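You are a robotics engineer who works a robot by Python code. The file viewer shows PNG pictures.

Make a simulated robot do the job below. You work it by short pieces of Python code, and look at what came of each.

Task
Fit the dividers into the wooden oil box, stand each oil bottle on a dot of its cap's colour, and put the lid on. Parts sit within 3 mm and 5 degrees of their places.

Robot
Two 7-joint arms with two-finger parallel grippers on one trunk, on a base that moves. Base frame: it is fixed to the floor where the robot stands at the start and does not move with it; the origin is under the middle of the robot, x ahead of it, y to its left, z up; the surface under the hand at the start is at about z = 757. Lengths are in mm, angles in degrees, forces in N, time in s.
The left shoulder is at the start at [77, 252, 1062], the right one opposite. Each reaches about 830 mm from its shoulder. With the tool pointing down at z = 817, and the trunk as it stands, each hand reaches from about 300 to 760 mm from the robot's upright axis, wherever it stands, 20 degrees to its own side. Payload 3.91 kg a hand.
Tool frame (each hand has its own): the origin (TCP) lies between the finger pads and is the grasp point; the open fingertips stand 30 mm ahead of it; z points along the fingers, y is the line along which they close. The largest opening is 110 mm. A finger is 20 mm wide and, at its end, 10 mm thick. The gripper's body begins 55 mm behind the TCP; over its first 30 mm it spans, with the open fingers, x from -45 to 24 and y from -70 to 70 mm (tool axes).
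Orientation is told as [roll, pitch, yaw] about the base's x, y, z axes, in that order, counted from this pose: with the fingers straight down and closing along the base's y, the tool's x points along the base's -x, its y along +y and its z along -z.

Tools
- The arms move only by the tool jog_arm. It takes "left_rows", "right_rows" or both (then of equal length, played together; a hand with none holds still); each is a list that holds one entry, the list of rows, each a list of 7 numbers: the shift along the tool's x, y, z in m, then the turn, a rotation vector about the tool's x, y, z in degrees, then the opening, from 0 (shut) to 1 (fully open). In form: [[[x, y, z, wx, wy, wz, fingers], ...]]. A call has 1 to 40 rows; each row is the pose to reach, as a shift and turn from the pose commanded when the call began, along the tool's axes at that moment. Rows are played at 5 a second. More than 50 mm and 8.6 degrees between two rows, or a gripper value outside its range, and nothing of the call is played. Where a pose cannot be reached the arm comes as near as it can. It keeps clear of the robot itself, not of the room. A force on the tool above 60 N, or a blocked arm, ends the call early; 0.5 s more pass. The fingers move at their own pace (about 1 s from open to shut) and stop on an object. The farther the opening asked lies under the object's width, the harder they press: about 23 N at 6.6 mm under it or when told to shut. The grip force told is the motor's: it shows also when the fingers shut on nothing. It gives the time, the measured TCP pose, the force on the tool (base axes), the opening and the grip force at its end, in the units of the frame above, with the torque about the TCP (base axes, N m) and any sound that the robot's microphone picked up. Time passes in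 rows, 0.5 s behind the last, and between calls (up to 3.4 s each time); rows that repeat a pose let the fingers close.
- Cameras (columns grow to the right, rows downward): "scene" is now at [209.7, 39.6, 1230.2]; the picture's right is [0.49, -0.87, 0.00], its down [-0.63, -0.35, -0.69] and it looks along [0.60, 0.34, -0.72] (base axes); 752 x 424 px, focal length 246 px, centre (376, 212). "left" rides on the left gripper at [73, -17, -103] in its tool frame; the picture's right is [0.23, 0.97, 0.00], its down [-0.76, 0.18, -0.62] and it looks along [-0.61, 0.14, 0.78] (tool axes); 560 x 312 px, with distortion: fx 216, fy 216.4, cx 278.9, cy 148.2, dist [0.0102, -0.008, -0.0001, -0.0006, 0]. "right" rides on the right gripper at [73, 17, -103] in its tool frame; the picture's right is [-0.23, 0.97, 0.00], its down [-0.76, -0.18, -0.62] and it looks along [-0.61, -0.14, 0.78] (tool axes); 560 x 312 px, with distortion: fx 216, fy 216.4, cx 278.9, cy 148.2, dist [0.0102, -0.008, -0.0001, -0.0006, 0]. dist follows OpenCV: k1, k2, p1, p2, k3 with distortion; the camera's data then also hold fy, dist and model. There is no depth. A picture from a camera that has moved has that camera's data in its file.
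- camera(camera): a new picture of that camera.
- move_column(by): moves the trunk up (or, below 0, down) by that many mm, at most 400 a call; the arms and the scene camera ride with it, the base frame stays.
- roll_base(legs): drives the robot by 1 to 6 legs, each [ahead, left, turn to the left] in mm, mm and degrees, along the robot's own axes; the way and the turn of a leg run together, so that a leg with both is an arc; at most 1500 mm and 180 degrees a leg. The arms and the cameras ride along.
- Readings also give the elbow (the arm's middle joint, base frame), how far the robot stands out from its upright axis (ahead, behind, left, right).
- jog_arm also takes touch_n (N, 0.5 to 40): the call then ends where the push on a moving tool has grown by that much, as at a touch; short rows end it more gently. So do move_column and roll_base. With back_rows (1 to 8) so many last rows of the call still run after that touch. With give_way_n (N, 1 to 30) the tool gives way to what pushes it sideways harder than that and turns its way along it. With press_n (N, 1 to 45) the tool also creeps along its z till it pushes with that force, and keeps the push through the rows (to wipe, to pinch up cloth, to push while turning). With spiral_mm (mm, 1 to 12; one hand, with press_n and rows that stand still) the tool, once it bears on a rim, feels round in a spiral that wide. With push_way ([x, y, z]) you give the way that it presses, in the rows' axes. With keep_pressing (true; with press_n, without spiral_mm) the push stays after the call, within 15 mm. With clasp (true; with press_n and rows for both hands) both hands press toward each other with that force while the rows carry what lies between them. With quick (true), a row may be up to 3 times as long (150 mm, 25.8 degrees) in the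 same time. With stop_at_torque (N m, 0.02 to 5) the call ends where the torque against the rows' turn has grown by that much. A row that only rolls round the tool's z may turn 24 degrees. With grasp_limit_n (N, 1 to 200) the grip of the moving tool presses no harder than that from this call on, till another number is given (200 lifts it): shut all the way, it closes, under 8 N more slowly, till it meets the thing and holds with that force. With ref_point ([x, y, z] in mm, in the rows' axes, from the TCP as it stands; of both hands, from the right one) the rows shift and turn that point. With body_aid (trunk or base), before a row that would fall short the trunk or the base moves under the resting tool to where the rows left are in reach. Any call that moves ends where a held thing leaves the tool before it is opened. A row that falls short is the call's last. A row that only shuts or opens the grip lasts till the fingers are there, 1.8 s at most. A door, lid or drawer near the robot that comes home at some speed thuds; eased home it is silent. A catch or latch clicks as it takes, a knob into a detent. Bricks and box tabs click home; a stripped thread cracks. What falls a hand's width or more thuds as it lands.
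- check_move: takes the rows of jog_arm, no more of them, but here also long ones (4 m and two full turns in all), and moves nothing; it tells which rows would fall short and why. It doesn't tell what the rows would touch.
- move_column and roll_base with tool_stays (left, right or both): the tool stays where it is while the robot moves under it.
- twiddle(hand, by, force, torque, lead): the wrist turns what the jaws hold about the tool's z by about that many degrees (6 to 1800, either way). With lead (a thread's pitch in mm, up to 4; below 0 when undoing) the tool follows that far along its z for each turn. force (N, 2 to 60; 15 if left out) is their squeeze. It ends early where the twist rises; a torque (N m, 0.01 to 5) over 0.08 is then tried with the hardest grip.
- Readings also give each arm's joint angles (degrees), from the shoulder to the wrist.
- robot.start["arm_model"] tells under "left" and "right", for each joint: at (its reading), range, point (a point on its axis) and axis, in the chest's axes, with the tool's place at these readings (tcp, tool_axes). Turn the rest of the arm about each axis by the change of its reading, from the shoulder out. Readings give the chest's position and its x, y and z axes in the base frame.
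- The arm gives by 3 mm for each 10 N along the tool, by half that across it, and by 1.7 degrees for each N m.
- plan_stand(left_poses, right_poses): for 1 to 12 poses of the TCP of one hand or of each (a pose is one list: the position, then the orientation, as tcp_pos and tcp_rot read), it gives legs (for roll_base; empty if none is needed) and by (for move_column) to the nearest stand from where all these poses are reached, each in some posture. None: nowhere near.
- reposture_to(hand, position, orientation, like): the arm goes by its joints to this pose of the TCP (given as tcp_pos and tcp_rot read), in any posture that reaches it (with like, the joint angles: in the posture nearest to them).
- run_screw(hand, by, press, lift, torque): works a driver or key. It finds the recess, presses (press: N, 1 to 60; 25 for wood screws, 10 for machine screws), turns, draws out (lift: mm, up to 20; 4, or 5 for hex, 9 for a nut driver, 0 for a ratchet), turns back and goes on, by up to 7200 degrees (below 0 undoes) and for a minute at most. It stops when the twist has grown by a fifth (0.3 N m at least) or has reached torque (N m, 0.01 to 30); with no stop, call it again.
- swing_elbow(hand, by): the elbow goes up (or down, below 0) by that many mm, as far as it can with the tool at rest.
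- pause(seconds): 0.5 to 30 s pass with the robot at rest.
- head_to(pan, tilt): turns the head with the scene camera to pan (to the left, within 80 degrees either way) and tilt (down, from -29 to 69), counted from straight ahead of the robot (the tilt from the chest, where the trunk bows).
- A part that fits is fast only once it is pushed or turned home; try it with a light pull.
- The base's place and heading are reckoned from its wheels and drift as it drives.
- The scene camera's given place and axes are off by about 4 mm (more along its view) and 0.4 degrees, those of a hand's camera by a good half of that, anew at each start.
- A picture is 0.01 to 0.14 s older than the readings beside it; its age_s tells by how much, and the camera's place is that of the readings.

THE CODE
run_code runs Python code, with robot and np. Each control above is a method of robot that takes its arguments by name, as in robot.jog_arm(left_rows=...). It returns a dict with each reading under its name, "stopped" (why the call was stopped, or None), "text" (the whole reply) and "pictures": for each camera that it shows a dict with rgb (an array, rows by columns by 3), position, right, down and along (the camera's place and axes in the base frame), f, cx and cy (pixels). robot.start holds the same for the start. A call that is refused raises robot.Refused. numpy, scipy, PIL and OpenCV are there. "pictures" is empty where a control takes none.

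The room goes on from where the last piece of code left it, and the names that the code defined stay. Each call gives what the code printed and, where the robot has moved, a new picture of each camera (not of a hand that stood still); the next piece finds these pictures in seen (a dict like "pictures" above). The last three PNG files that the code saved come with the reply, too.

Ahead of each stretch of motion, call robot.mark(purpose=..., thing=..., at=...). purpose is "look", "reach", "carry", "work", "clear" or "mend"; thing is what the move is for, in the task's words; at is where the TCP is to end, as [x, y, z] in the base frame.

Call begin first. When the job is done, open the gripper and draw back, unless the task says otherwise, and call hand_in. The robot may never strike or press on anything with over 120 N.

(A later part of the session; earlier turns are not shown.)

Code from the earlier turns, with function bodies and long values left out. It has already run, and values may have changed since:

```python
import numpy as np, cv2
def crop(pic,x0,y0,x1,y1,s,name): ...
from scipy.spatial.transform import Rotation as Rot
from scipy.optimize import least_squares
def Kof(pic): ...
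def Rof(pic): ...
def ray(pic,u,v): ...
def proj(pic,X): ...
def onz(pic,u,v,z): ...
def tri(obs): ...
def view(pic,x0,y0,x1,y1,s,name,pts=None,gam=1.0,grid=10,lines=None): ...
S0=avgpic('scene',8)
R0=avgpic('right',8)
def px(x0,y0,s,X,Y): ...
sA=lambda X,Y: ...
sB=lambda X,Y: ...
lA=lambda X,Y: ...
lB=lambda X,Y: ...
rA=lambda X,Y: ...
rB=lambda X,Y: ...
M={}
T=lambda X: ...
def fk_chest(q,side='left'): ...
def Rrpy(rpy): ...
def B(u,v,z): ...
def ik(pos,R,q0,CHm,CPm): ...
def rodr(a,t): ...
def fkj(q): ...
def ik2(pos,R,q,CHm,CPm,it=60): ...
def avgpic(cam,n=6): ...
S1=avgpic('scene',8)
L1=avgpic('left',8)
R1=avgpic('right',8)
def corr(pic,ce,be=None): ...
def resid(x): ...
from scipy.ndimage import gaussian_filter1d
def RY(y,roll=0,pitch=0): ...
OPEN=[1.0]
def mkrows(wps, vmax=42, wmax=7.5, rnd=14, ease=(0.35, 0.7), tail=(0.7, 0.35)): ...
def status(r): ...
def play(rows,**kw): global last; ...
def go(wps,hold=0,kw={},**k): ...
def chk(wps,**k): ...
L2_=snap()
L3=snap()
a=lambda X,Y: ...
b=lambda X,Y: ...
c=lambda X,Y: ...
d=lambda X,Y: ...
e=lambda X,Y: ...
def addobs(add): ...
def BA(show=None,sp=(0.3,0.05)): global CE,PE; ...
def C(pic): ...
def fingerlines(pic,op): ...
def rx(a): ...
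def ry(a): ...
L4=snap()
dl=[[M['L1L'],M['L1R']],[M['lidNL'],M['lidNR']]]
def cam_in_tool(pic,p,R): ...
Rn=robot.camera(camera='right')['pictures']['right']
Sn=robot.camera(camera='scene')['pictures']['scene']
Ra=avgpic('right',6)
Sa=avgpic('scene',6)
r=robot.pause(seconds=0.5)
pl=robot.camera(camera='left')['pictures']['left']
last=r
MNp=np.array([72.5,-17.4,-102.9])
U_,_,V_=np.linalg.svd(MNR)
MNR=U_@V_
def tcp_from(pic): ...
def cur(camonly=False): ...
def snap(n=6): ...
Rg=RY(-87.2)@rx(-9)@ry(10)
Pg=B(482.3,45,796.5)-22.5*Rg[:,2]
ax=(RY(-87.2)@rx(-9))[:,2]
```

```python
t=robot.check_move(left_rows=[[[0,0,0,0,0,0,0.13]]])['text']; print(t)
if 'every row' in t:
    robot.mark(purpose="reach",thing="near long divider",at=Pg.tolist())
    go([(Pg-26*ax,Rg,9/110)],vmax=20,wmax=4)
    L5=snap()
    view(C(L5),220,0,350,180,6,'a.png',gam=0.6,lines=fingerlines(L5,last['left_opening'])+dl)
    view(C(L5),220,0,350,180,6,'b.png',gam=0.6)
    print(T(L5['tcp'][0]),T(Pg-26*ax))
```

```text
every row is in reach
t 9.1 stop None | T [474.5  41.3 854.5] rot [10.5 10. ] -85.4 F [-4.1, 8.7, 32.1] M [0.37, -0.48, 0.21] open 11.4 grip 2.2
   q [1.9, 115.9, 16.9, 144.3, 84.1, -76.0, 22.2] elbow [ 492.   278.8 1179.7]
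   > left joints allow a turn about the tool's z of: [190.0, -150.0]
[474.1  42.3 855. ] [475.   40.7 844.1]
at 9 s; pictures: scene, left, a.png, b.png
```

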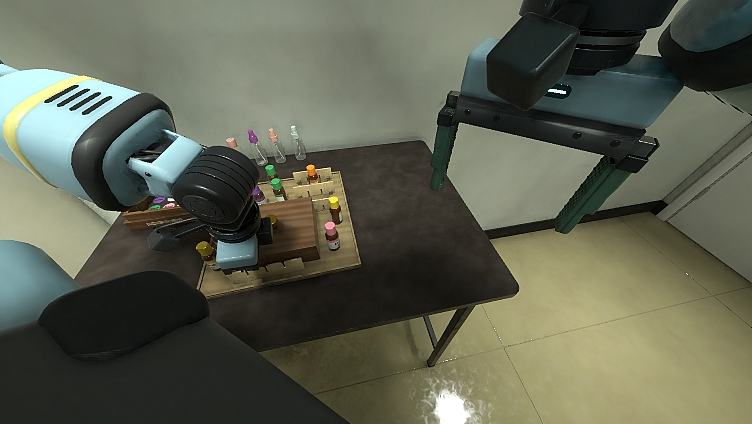

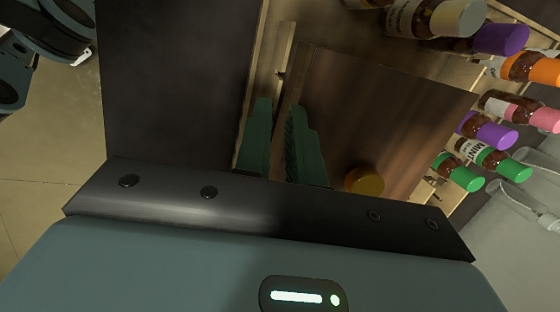

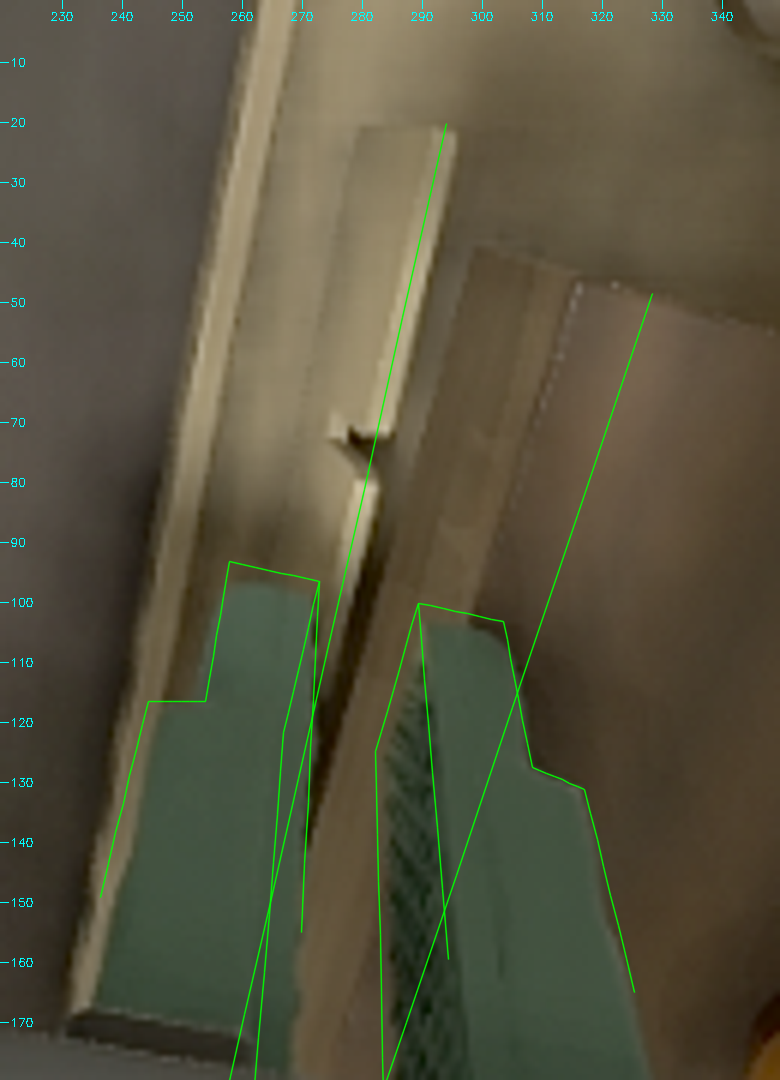

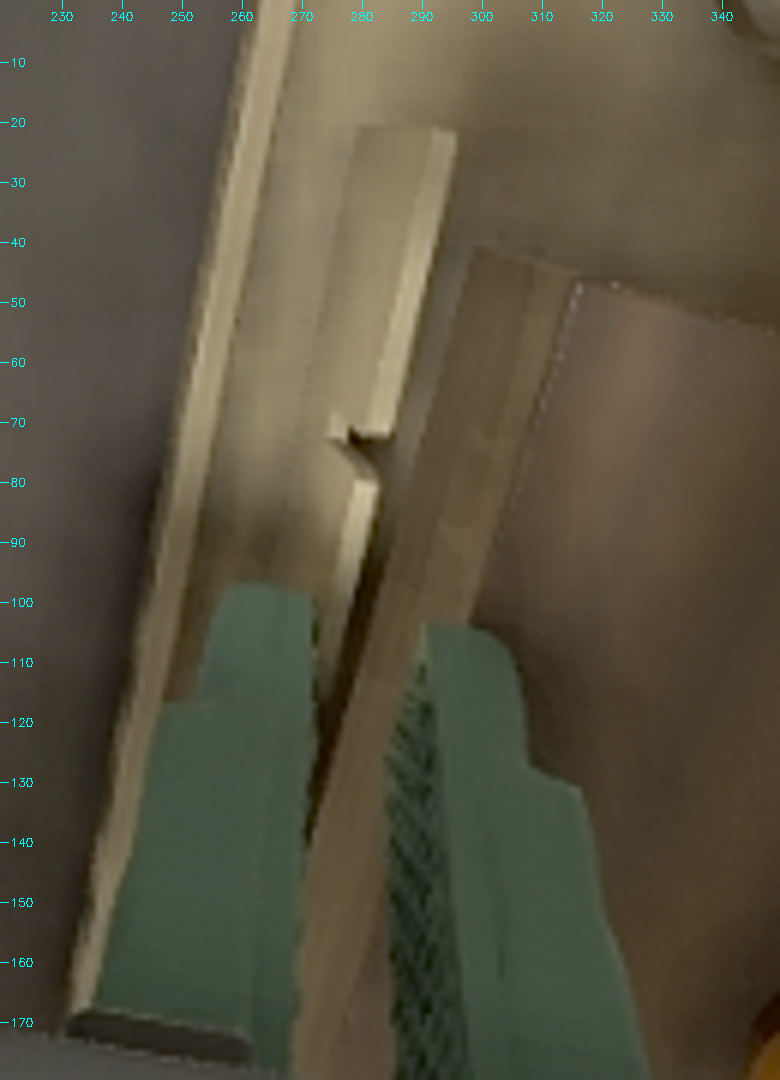

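```python
c5=C(L5); f=lambda X,Y:px(220,0,6,X,Y)
print('lid top corner',T(onz(c5,*f(578,278),827)),'bottom',T(onz(c5,*f(472,243),766.3)))
print('lid top edge',T(onz(c5,*f(468,622),827)),'bottom edge',T(onz(c5,*f(385,570),766.3)),T(onz(c5,*f(312,850),766.3)))
print('div',T(onz(c5,*f(446,130),803.9)),T(onz(c5,*f(381,434),803.9)),'bottom',T(onz(c5,*f(358,126),766.3)))
p,R=L5['tcp']
for q in [(9,5.7,30),(9,15.7,30),(-9,5.7,30),(-9,15.7,30)]: print(q,T(p+R@q))
S2=avgpic('scene',6); S2['cam']='scene';S2['grp']=1
lid=[[M[k] for k in('lidNL','lidNR','lidFR','lidFL','lidNL')],[M['lidNR'],M['lidNRb']]]
view(C(S2),190,155,370,305,6,'a.png',gam=0.8,lines=lid)
view(c5,280,0,560,220,4,'b.png',gam=0.6,lines=lid)
```

```text
lid top corner [490.8  93.7 827. ] bottom [498.   94.1 766.3]
lid top edge [491.1  56.6 827. ] bottom edge [499.2  45.9 766.3] [500.8  -5.4 766.3]
div [479.6 103.7 803.9] [481.7  70.9 803.9] bottom [477.9 103.2 766.3]
(9, 5.7, 30) [484.   57.  828.5]
(9, 15.7, 30) [493.8  57.4 830.3]
(-9, 5.7, 30) [485.5  39.3 825.4]
(-9, 15.7, 30) [495.3  39.8 827.2]
at 9 s; pictures: a.png, b.png
```

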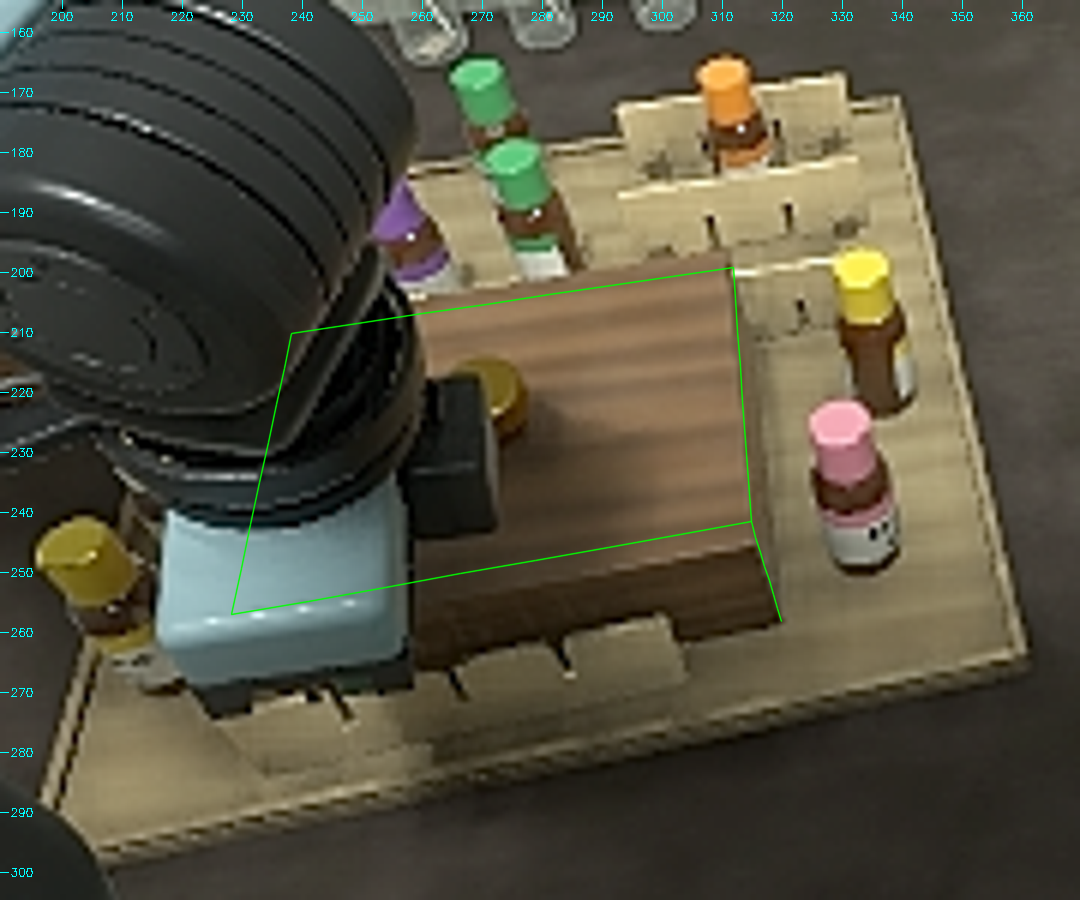

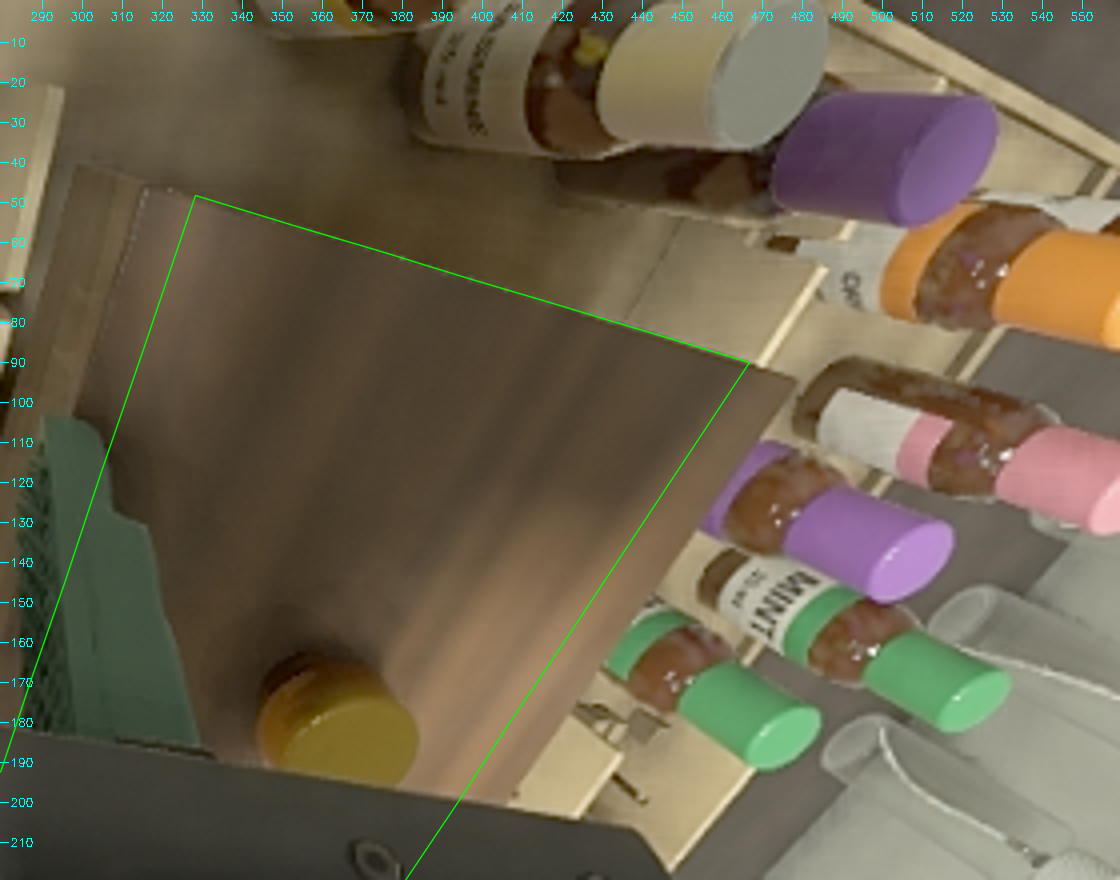

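```python
import inspect
_cur=cur
def go_from(org,wps,**k):
    global cur
    cur=lambda camonly=False:org
    try: rows=mkrows(wps,**k)
    finally: cur=_cur
    return rows
P0=Pg-26*ax
def rel(org,p,R,g):
    p0,R0_=org; return [float(a) for a in [*(R0_.T@(np.array(p)-p0)/1000),*np.degrees(Rot.from_matrix(R0_.T@R).as_rotvec()),g]]
rows=[rel((P0,Rg),P0+B(du,0,dz),Rg,9/110) for du,dz in [(1.5,2),(3.5,4),(5.5,6),(7,7.5),(7.8,9),(7.8,12),(7,15.5)]]
print(robot.check_move(left_rows=[rows])['text'])
robot.mark(purpose="mend",thing="lid",at=(P0+B(7,0,15.5)).tolist())
play(rows)
L6=snap(); c6=C(L6)
view(c6,220,0,500,220,4,'b.png',gam=0.6,lines=lid+dl[:1]); print(T(L6['tcp'][0]))
```

```text
every row is in reach
t 10.8 stop None | T [481.   40.8 858. ] rot [9.5 9.8] -85.5 F [0.3, 0.2, 0.8] M [-0.04, 0.01, 0.0] open 10.2 grip 0.1
   q [3.1, 115.4, 16.8, 142.8, 86.2, -76.1, 19.5] elbow [ 487.7  279.9 1177.4]
   > left joints allow a turn about the tool's z of: [190.0, -150.0]
[481.4  39.9 857.1]
at 11 s; pictures: scene, left, b.png
```

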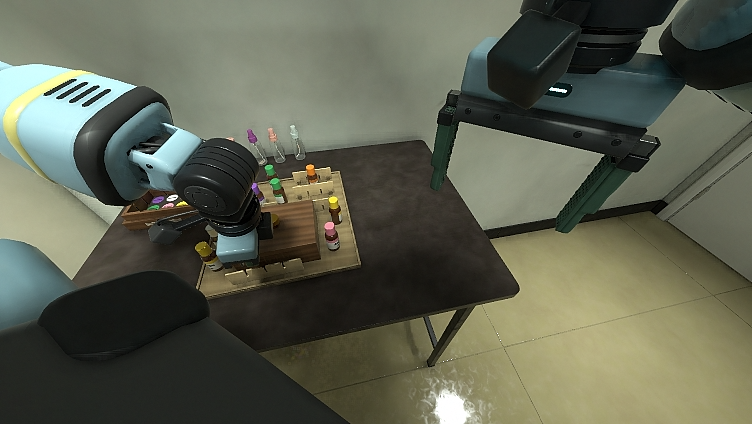

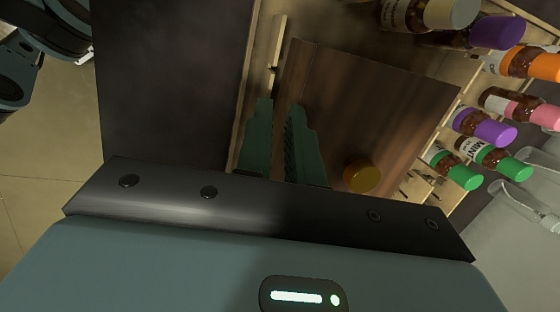

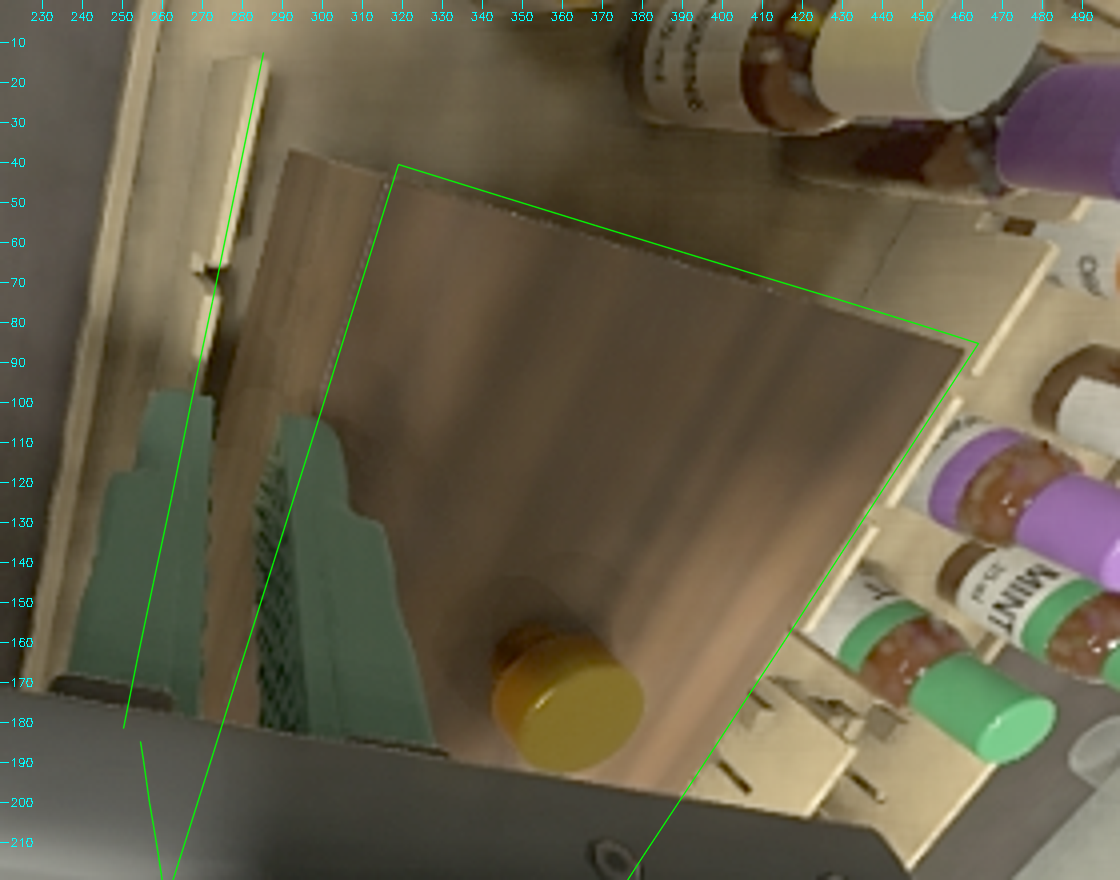

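```python
robot.mark(purpose="reach",thing="near long divider",at=Pg.tolist())
wps=[(B(475.5,39,859),Rg,9/110),(B(474.8,39.5,852),Rg,9/110),(Pg-22*ax,Rg,9/110)]
chk(wps,vmax=8,rnd=1.5)
go(wps,vmax=8,rnd=1.5,kw=dict(touch_n=4))
L7=snap(); c7=C(L7)
f=lambda X,Y:px(220,0,6,X,Y)
view(c7,220,0,350,180,6,'a.png',gam=0.6,lines=fingerlines(L7,last['left_opening'])+dl[:1]); print(T(L7['tcp'][0]),T(Pg-22*ax))
view(c7,220,0,350,180,6,'b.png',gam=0.6)
```

```text
6 every row is in reach
t 12.4 stop None | T [476.3  39.8 840.5] rot [ 8.8 10. ] -85.5 F [0.1, 0.1, 0.0] M [0.01, 0.0, 0.02] open 10.2 grip 0.0
   q [-0.9, 116.4, 16.7, 142.9, 83.4, -73.6, 21.7] elbow [ 494.7  268.7 1174.9]
   > left joints allow a turn about the tool's z of: [190.0, -150.0]
[476.8  39.8 840.4] [475.6  40.8 840.1]
at 12 s; pictures: scene, left, a.png, b.png
```

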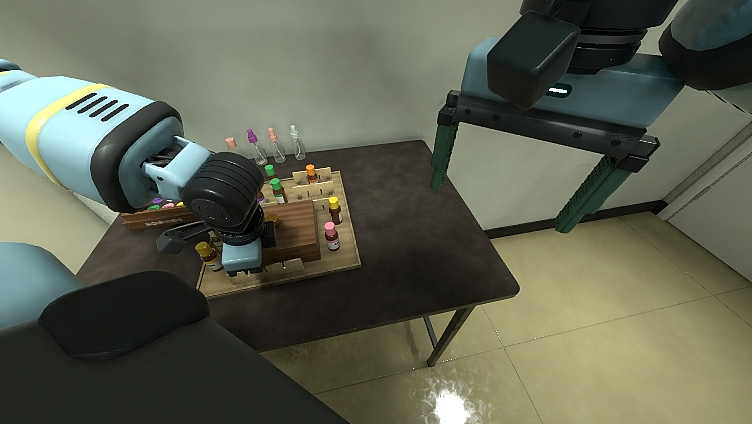

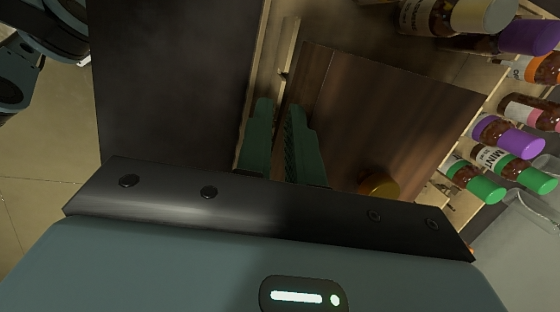

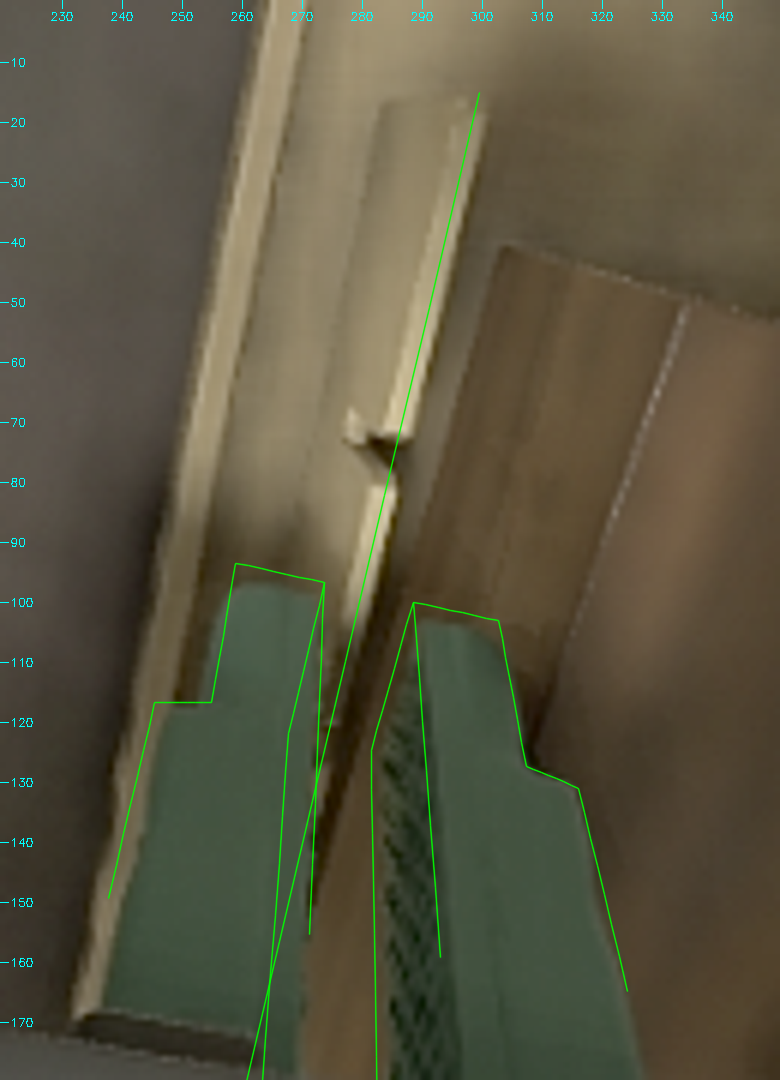

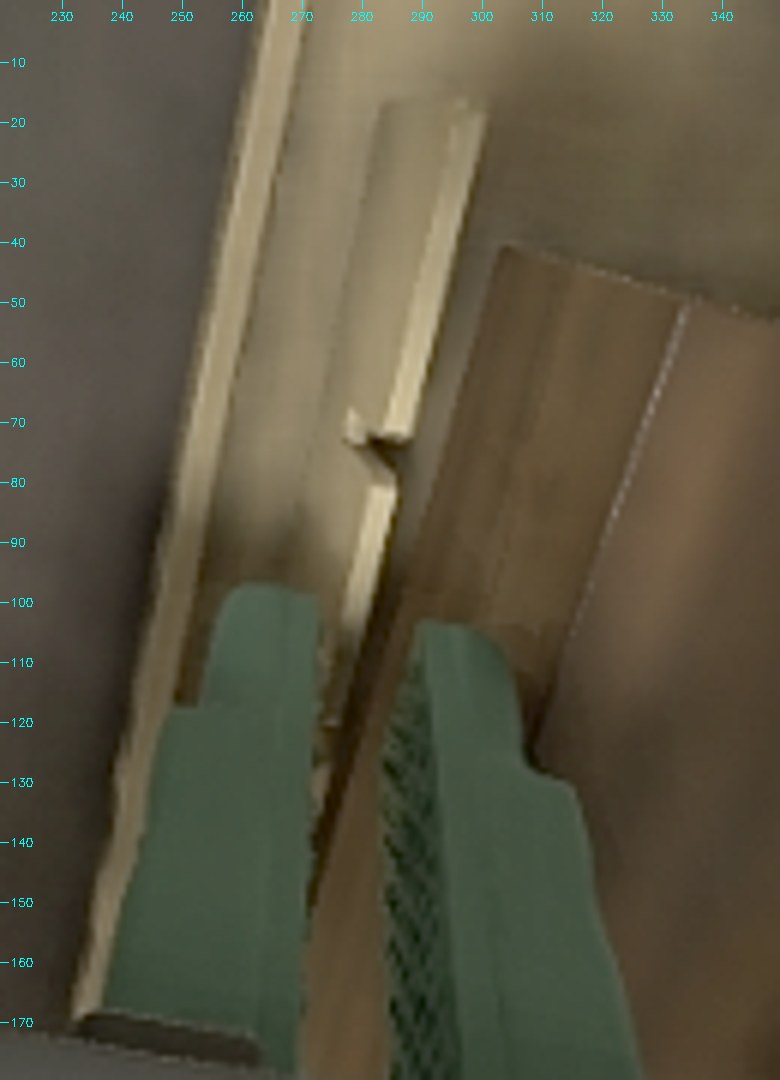

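```python
org=L7['tcp']; Pt=Pg+B(-0.6,0,0)
rows=[rel(org,Pt-d_*ax,Rg,g/110) for d_,g in [(18,9),(13,9),(9,9),(7,5),(6,4.5),(5,4.5),(2.5,4.5),(0,4.5)]]
robot.mark(purpose="reach",thing="near long divider",at=Pt.tolist())
r=play(rows,touch_n=4)
if r['stopped'] is None:
    play([[0,0,0,0,0,0,0]]*2)
L8=snap(); c8=C(L8)
view(c8,220,0,350,180,6,'a.png',gam=0.6,lines=dl[:1]); print(T(L8['tcp'][0]),T(Pt))
```

```text
t 14.3 stop None | T [478.6  42.1 819.4] rot [9.1 9.4] -86.0 F [-0.4, 0.4, 0.3] M [-0.03, 0.03, 0.0] open 4.7 grip 0.3
   q [-4.9, 116.3, 15.8, 142.4, 78.6, -71.1, 23.2] elbow [ 498.8  267.4 1167.4]
   > left joints allow a turn about the tool's z of: [200.0, -150.0]
t 15.1 stop None | T [478.7  42.1 819.4] rot [9.1 9.4] -86.0 F [0.0, 0.9, -0.4] M [0.02, -0.02, 0.02] open 2.1 grip 22.9
   q [-5.0, 116.4, 15.8, 142.4, 78.5, -71.1, 23.2] elbow [ 498.8  267.4 1167.4]
   > left joints allow a turn about the tool's z of: [200.0, -150.0]
[479.3  42.2 819.2] [478.4  40.9 818.4]
at 15 s; pictures: scene, left, a.png
```

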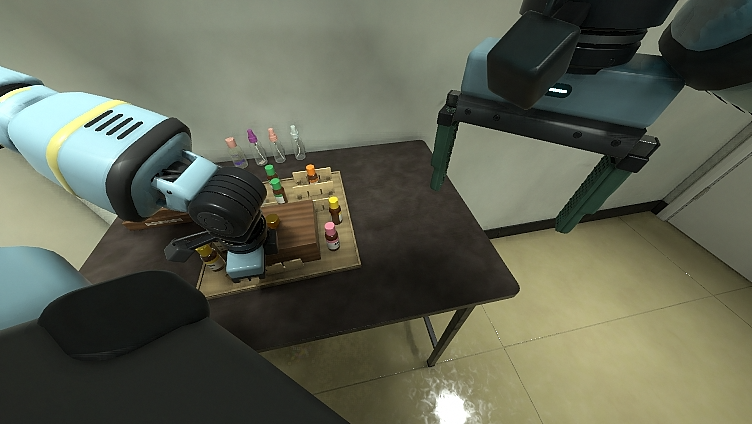

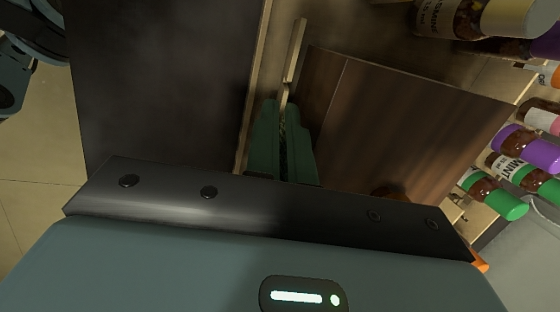

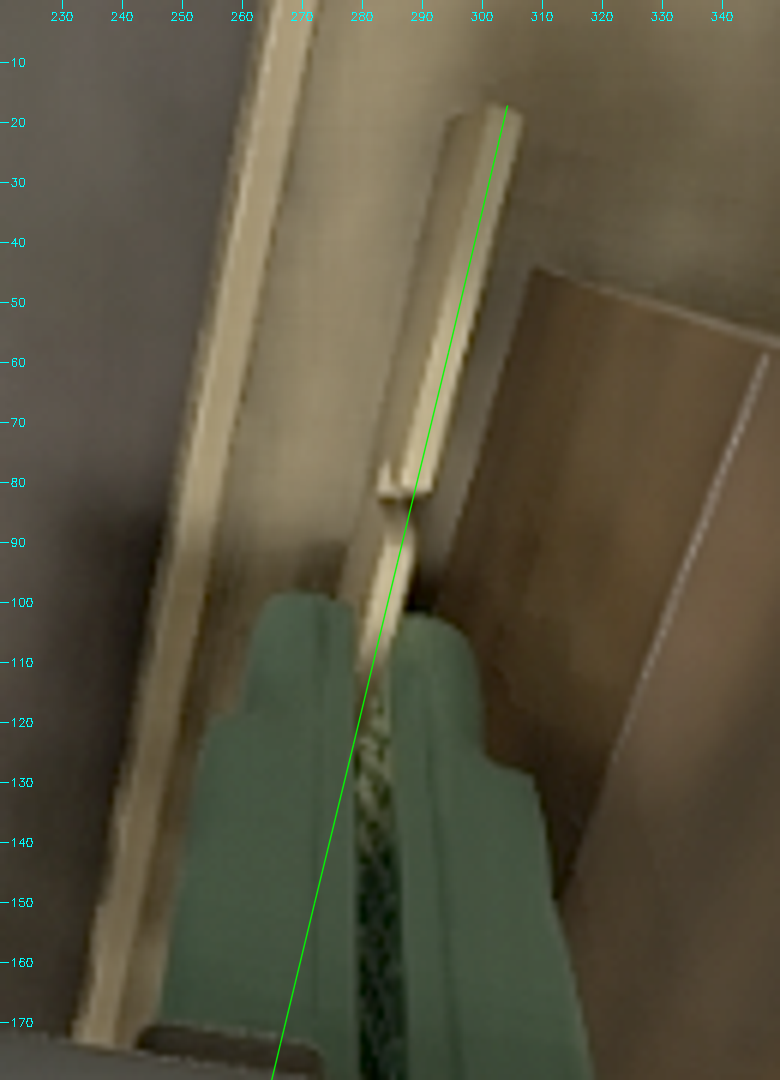

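```python
Rb=RY(-90)@ry(10)
wps=[(B(479,42,850),RY(-87.2)@rx(-6)@ry(10),0),(B(481,44,915),RY(-87.5)@ry(10),0),(B(742,235,918),Rb,0)]
chk(wps,rnd=10)
robot.mark(purpose="carry",thing="near long divider",at=B(735,305,822).tolist())
go(wps,rnd=10)
L9=snap()
view(C(L9),150,0,450,200,4,'a.png',gam=0.7)
```

```text
12 every row is in reach
t 18.0 stop None | T [740.2 234.  918.8] rot [ 0.1 10.3] -89.9 F [0.0, 0.1, 0.1] M [-0.02, 0.0, -0.01] open 2.1 grip 23.3
   q [13.3, 95.4, 20.5, 80.0, 86.1, -97.8, -57.3] elbow [ 464.5  343.2 1089.1]
   > left joints allow a turn about the tool's z of: [110.0, -230.0]
at 18 s; pictures: scene, left, a.png
```

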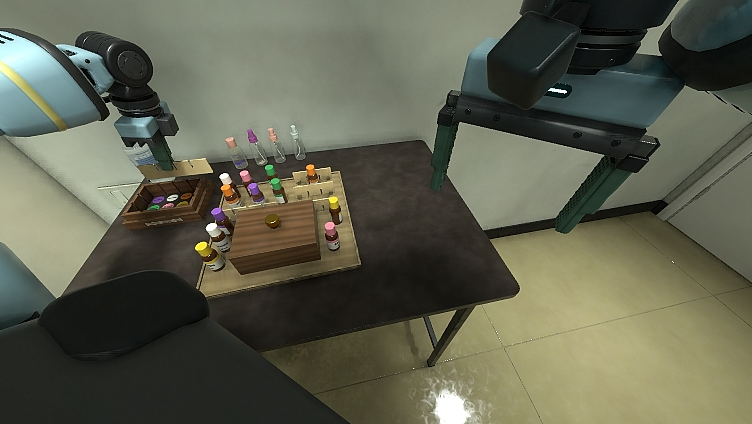

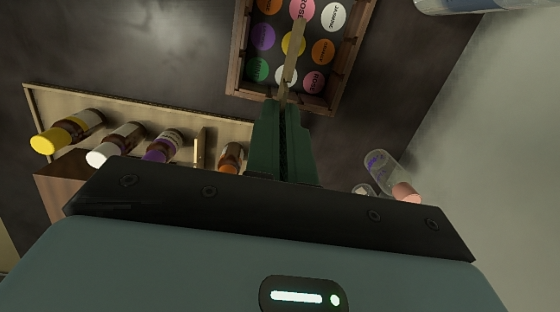

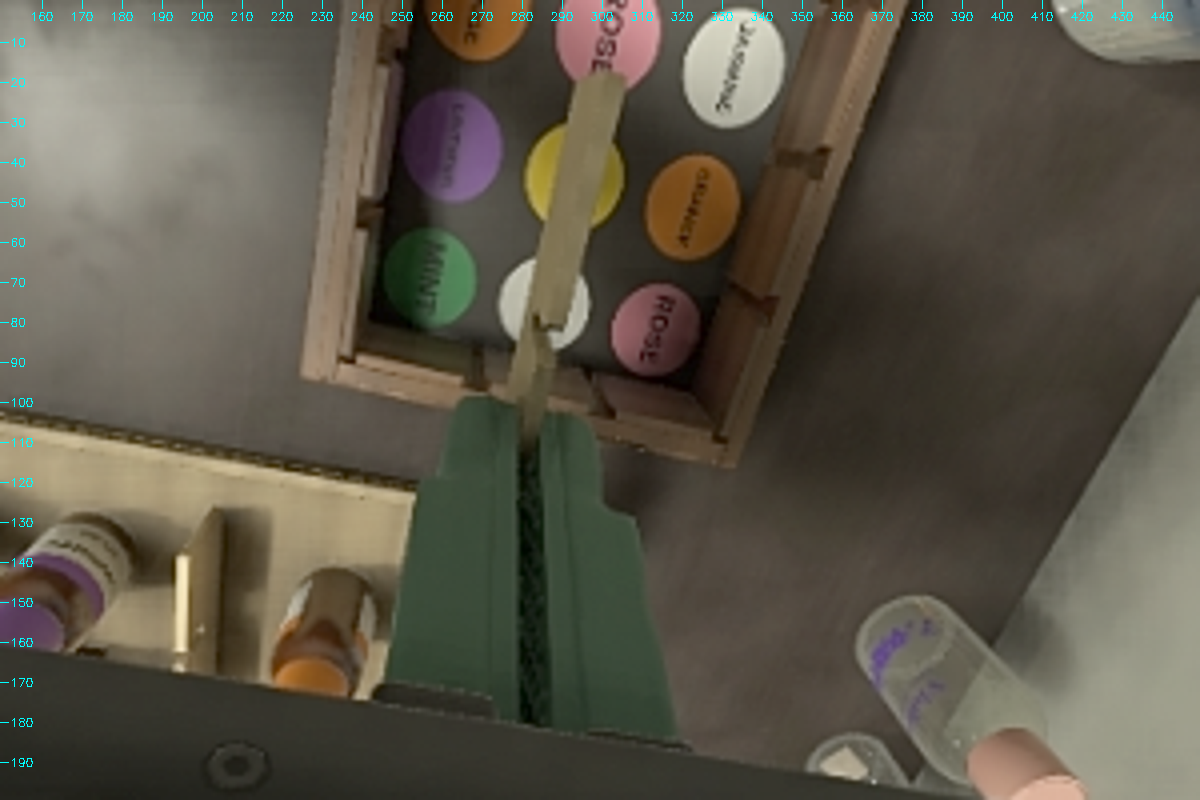

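```python
go([(B(735,312,880),Rb,0)])
L10=snap()
view(C(L9),215,0,375,125,8,'a.png',gam=0.6)
view(C(L10),190,0,420,190,6,'b.png',gam=0.6)
```

```text
t 19.2 stop None | T [735.8 313.6 878.5] rot [ 0.2 10.2] -89.9 F [-0.4, -0.8, -0.9] M [-0.02, 0.01, -0.02] open 2.1 grip 23.3
   q [17.5, 78.0, 32.1, 76.8, 64.6, -106.8, -71.0] elbow [ 445.8  364.  1004.1]
   > left joints allow a turn about the tool's z of: [100.0, -250.0]
at 19 s; pictures: scene, left, a.png, b.png
```

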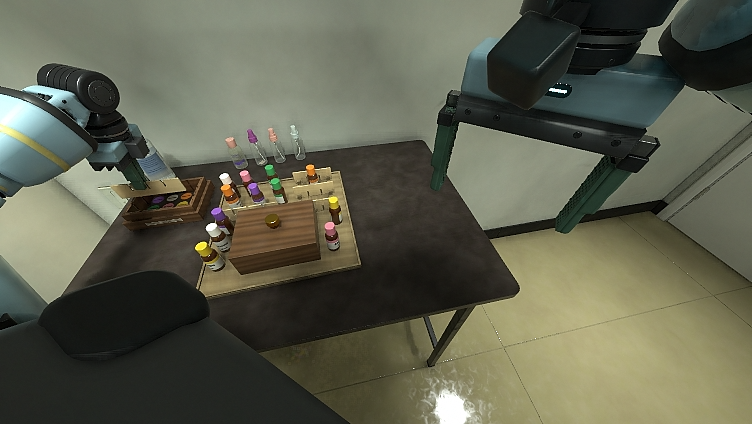

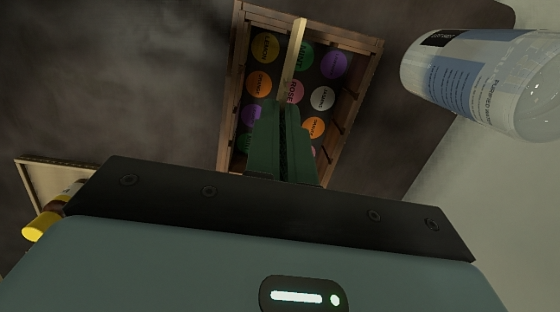

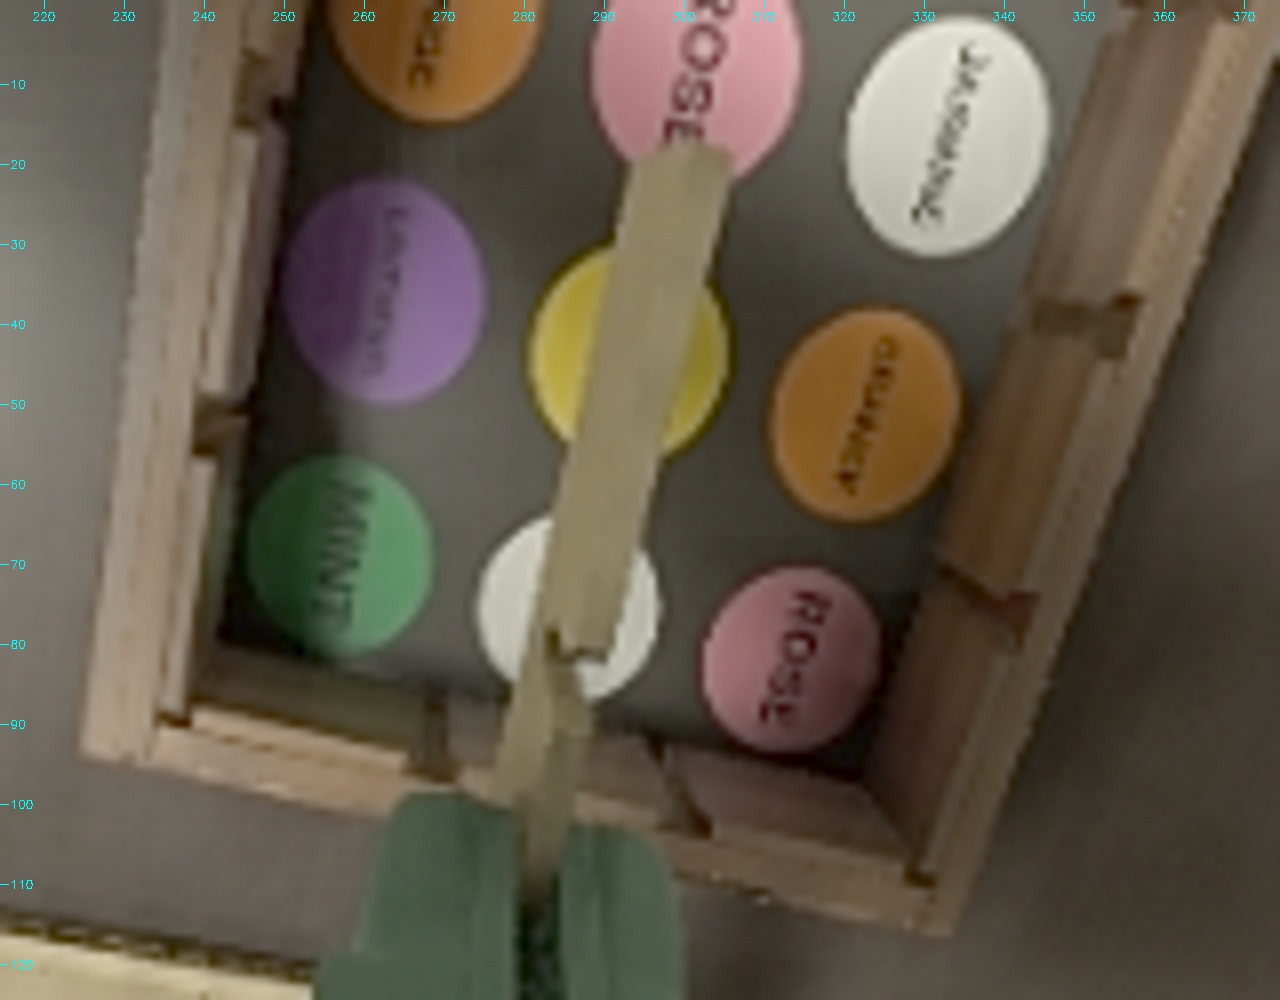

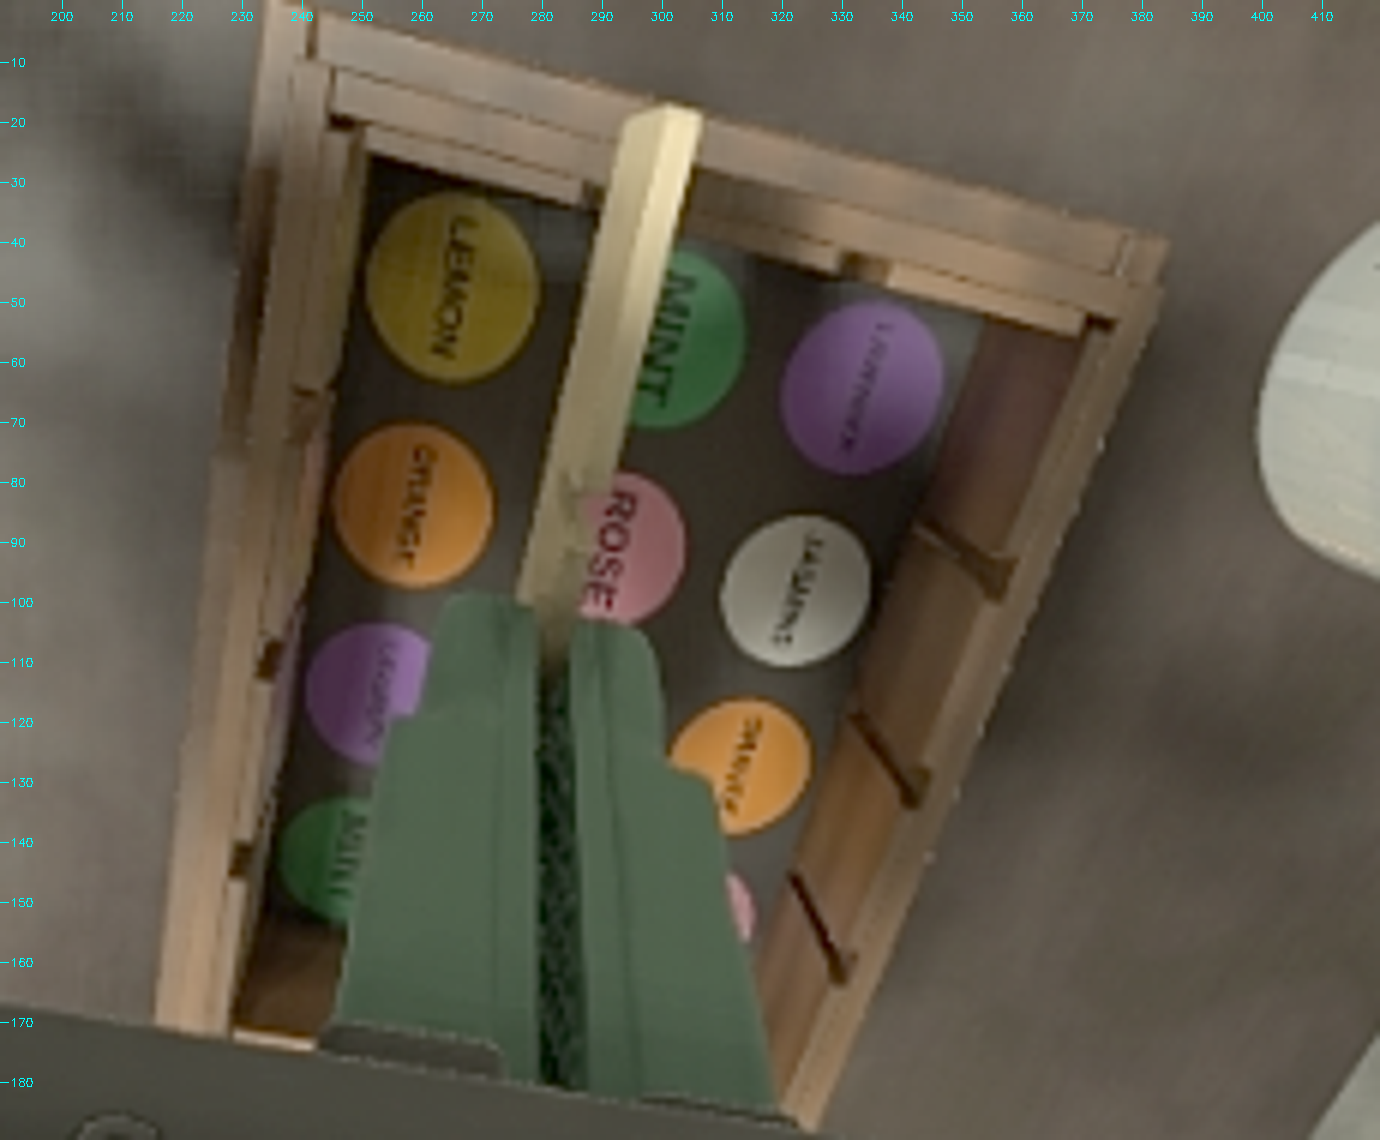

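```python
from scipy.ndimage import map_coordinates
def samp(pic,uv):
    im=pic['rgb'].astype(float); return np.stack([map_coordinates(im[...,k],[uv[:,1],uv[:,0]],order=1,mode='nearest') for k in range(3)],1)
def circle_edges(pic,cen,r,span=3.5,n=48,dark=True,thr=25):
    # radial edge search on a horizontal circle; returns edge points (3D on that plane) and pixels
    out=[]; rs=np.arange(r-span,r+span+.01,0.1); H,W=pic['rgb'].shape[:2]
    for a_ in np.linspace(0,2*np.pi,n,endpoint=False):
        Pts=cen+np.outer(rs,[np.cos(a_),np.sin(a_),0]); uv=proj(pic,Pts)
        if uv.min()<1 or uv[:,0].max()>W-2 or uv[:,1].max()>H-2: continue
        c_=samp(pic,uv); ci_=c_[:6].mean(0); co=c_[-6:].mean(0); dv=ci_-co
        if np.linalg.norm(dv)<thr or (dark and ci_.sum()<co.sum()): continue
        t=(c_-co)@dv/(dv@dv); g=-np.gradient(gaussian_filter1d(t,4)); k=np.argmax(g)
        if k<6 or k>len(rs)-7: continue
        lo,hi=max(0,k-12),min(len(rs),k+13); w=np.clip(g[lo:hi],0,None)**2; re=(w@rs[lo:hi])/w.sum()
        out.append(cen+re*np.array([np.cos(a_),np.sin(a_),0]))
    return np.array(out)
def fit_circle(Pts,cen,r,fixr=False):
    best=None; rs_=np.random.RandomState(0)
    for it in range(150):
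        i=rs_.choice(len(Pts),3,replace=False); A=np.c_[2*Pts[i,:2],np.ones(3)]
        try: x=np.linalg.solve(A,(Pts[i,:2]**2).sum(1))
        except: continue
        rr=np.sqrt(max(x[2]+x[0]**2+x[1]**2,0))
        if abs(rr-r)>1.0: continue
        inl=abs(np.linalg.norm(Pts[:,:2]-x[:2],axis=1)-rr)<0.25
        if best is None or inl.sum()>best[0].sum(): best=(inl,x[:2],rr)
    if best is None: return None
    inl=best[0]; s=least_squares(lambda x:np.r_[np.linalg.norm(Pts[inl,:2]-x[:2],axis=1)-x[2],(x[2]-r)*(5 if fixr else 0)],[*best[1],best[2]])
    return np.r_[s.x[:2],cen[2]],s.x[2],inl.sum()
def find_dots(pic,bc,pitch=35,r=12.5,z=766.6,minn=26,span=3.5):
    res={}
    for i in range(3):
        for j in range(4):
            cen=B(bc[0]+(i-1)*pitch,bc[1]+(1.5-j)*pitch,z); E=circle_edges(pic,cen,r,span)
            if len(E)<minn: continue
            F=fit_circle(E,cen,r)
            if F is None: continue
            E=circle_edges(pic,F[0],r,2.5)
            if len(E)<minn: continue
            F=fit_circle(E,F[0],r)
            if F is not None and F[2]>=minn: res[i,j]=F
    return res
for nm,pic in (('L9',L9),('L10',L10)):
    D=find_dots(C(pic),(752,297)); pic['dots']={k:proj(C(pic),v[0])[0] for k,v in D.items()}
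    for k,v in D.items(): print(nm,k,T(v[0]),round(v[1],2),v[2])
```

```text
L9 (0, 2) [718.6 279.6 766.6] 13.46 47
L9 (1, 2) [753.2 279.8 766.6] 13.51 32
L9 (1, 3) [753.2 244.9 766.6] 13.37 32
L9 (2, 1) [787.9 314.4 766.6] 13.38 42
L9 (2, 2) [788.  279.8 766.6] 13.38 44
L9 (2, 3) [787.9 245.2 766.6] 13.36 41
L10 (0, 0) [718.6 349.6 766.6] 13.34 47
L10 (0, 1) [718.7 315.  766.6] 13.35 48
L10 (0, 2) [718.8 280.5 766.6] 13.46 29
L10 (2, 0) [787.7 349.8 766.6] 13.29 48
L10 (2, 1) [787.8 315.2 766.6] 13.32 47
L10 (2, 2) [788.  280.9 766.6] 13.29 34
at 19 s; pictures: none, as the robot has not moved
```

```python
a=lambda X,Y:(L9,*px(215,0,8,X,Y)); b=lambda X,Y:(L10,*px(190,0,6,X,Y))
def cb(o,z): return T(onz(C(o[0]),o[1],o[2],z))
for nm,o1,o2 in [('gm1',a(1143,298),b(933,771)),('gm2',a(1124,357),b(917,808)),('gr1',a(1036,595),b(857,957)),('gr2',a(1019,641),b(843,985)),('nr1',a(199,396),b(234,842)),('nr2',a(191,455),b(229,877))]:
    X,r_=tri([(C(o[0]),o[1],o[2]) for o in (o1,o2)]); print(nm,T(X),r_,cb(o1,805.8),cb(o2,805.8))
for nm,o in [('NRn',a(175,716)),('FRn',a(920,878)),('NLn',b(342,122)),('FLn',b(1098,321)),('FLrim',b(1163,285)),('gfl a',b(840,254)),('gfl b',b(890,262)),('gfl c',b(836,272)),('gfl d',b(886,283)),('gnl',b(584,183)),('gnl in',b(580,206)),('gnr a',a(403,772)),('gnr b',a(452,781)),('gnr in',a(407,752))]: print(nm,cb(o,805.8))
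view(L10,270,5,345,60,16,'a.png',gam=0.8)
view(L9,270,5,325,115,10,'b.png',gam=0.8)
```

```text
gm1 [807.4 300.7 804.1] [array([0., 0.]), array([0., 0.])] [806.8 300.6 805.8] [806.6 301.2 805.8]
gm2 [807.2 294.2 804.6] [array([-0.2,  0. ]), array([0.3, 0. ])] [807.  294.2 805.8] [806.4 294.6 805.8]
gr1 [806.4 266.2 806.3] [array([-0.1,  0. ]), array([0.1, 0. ])] [806.7 266.2 805.8] [806.5 265.9 805.8]
gr2 [806.1 260.3 806.3] [array([-0.3, -0. ]), array([0.3, 0. ])] [806.7 260.3 805.8] [806.  260.  805.8]
nr1 [700.1 265.2 804. ] [array([0.2, 0. ]), array([-0.2, -0. ])] [700.1 265.3 805.8] [700.4 266.1 805.8]
nr2 [700.  258.4 803.6] [array([0.2, 0. ]), array([-0.2, -0. ])] [700.1 258.7 805.8] [700.4 259.7 805.8]
NRn [702.4 227.3 805.8]
FRn [804.7 227.5 805.8]
NLn [701.7 367.5 805.8]
FLn [804.1 367.8 805.8]
FLrim [810.8 373.9 805.8]
gfl a [767.1 367.7 805.8]
gfl b [773.9 368.3 805.8]
gfl c [767.3 365.5 805.8]
gfl d [774.3 365.8 805.8]
gnl [732.5 367.9 805.8]
gnl in [732.6 365.3 805.8]
gnr a [732.5 226.6 805.8]
gnr b [739.  226.8 805.8]
gnr in [732.5 229.3 805.8]
at 19 s; pictures: a.png, b.png
```

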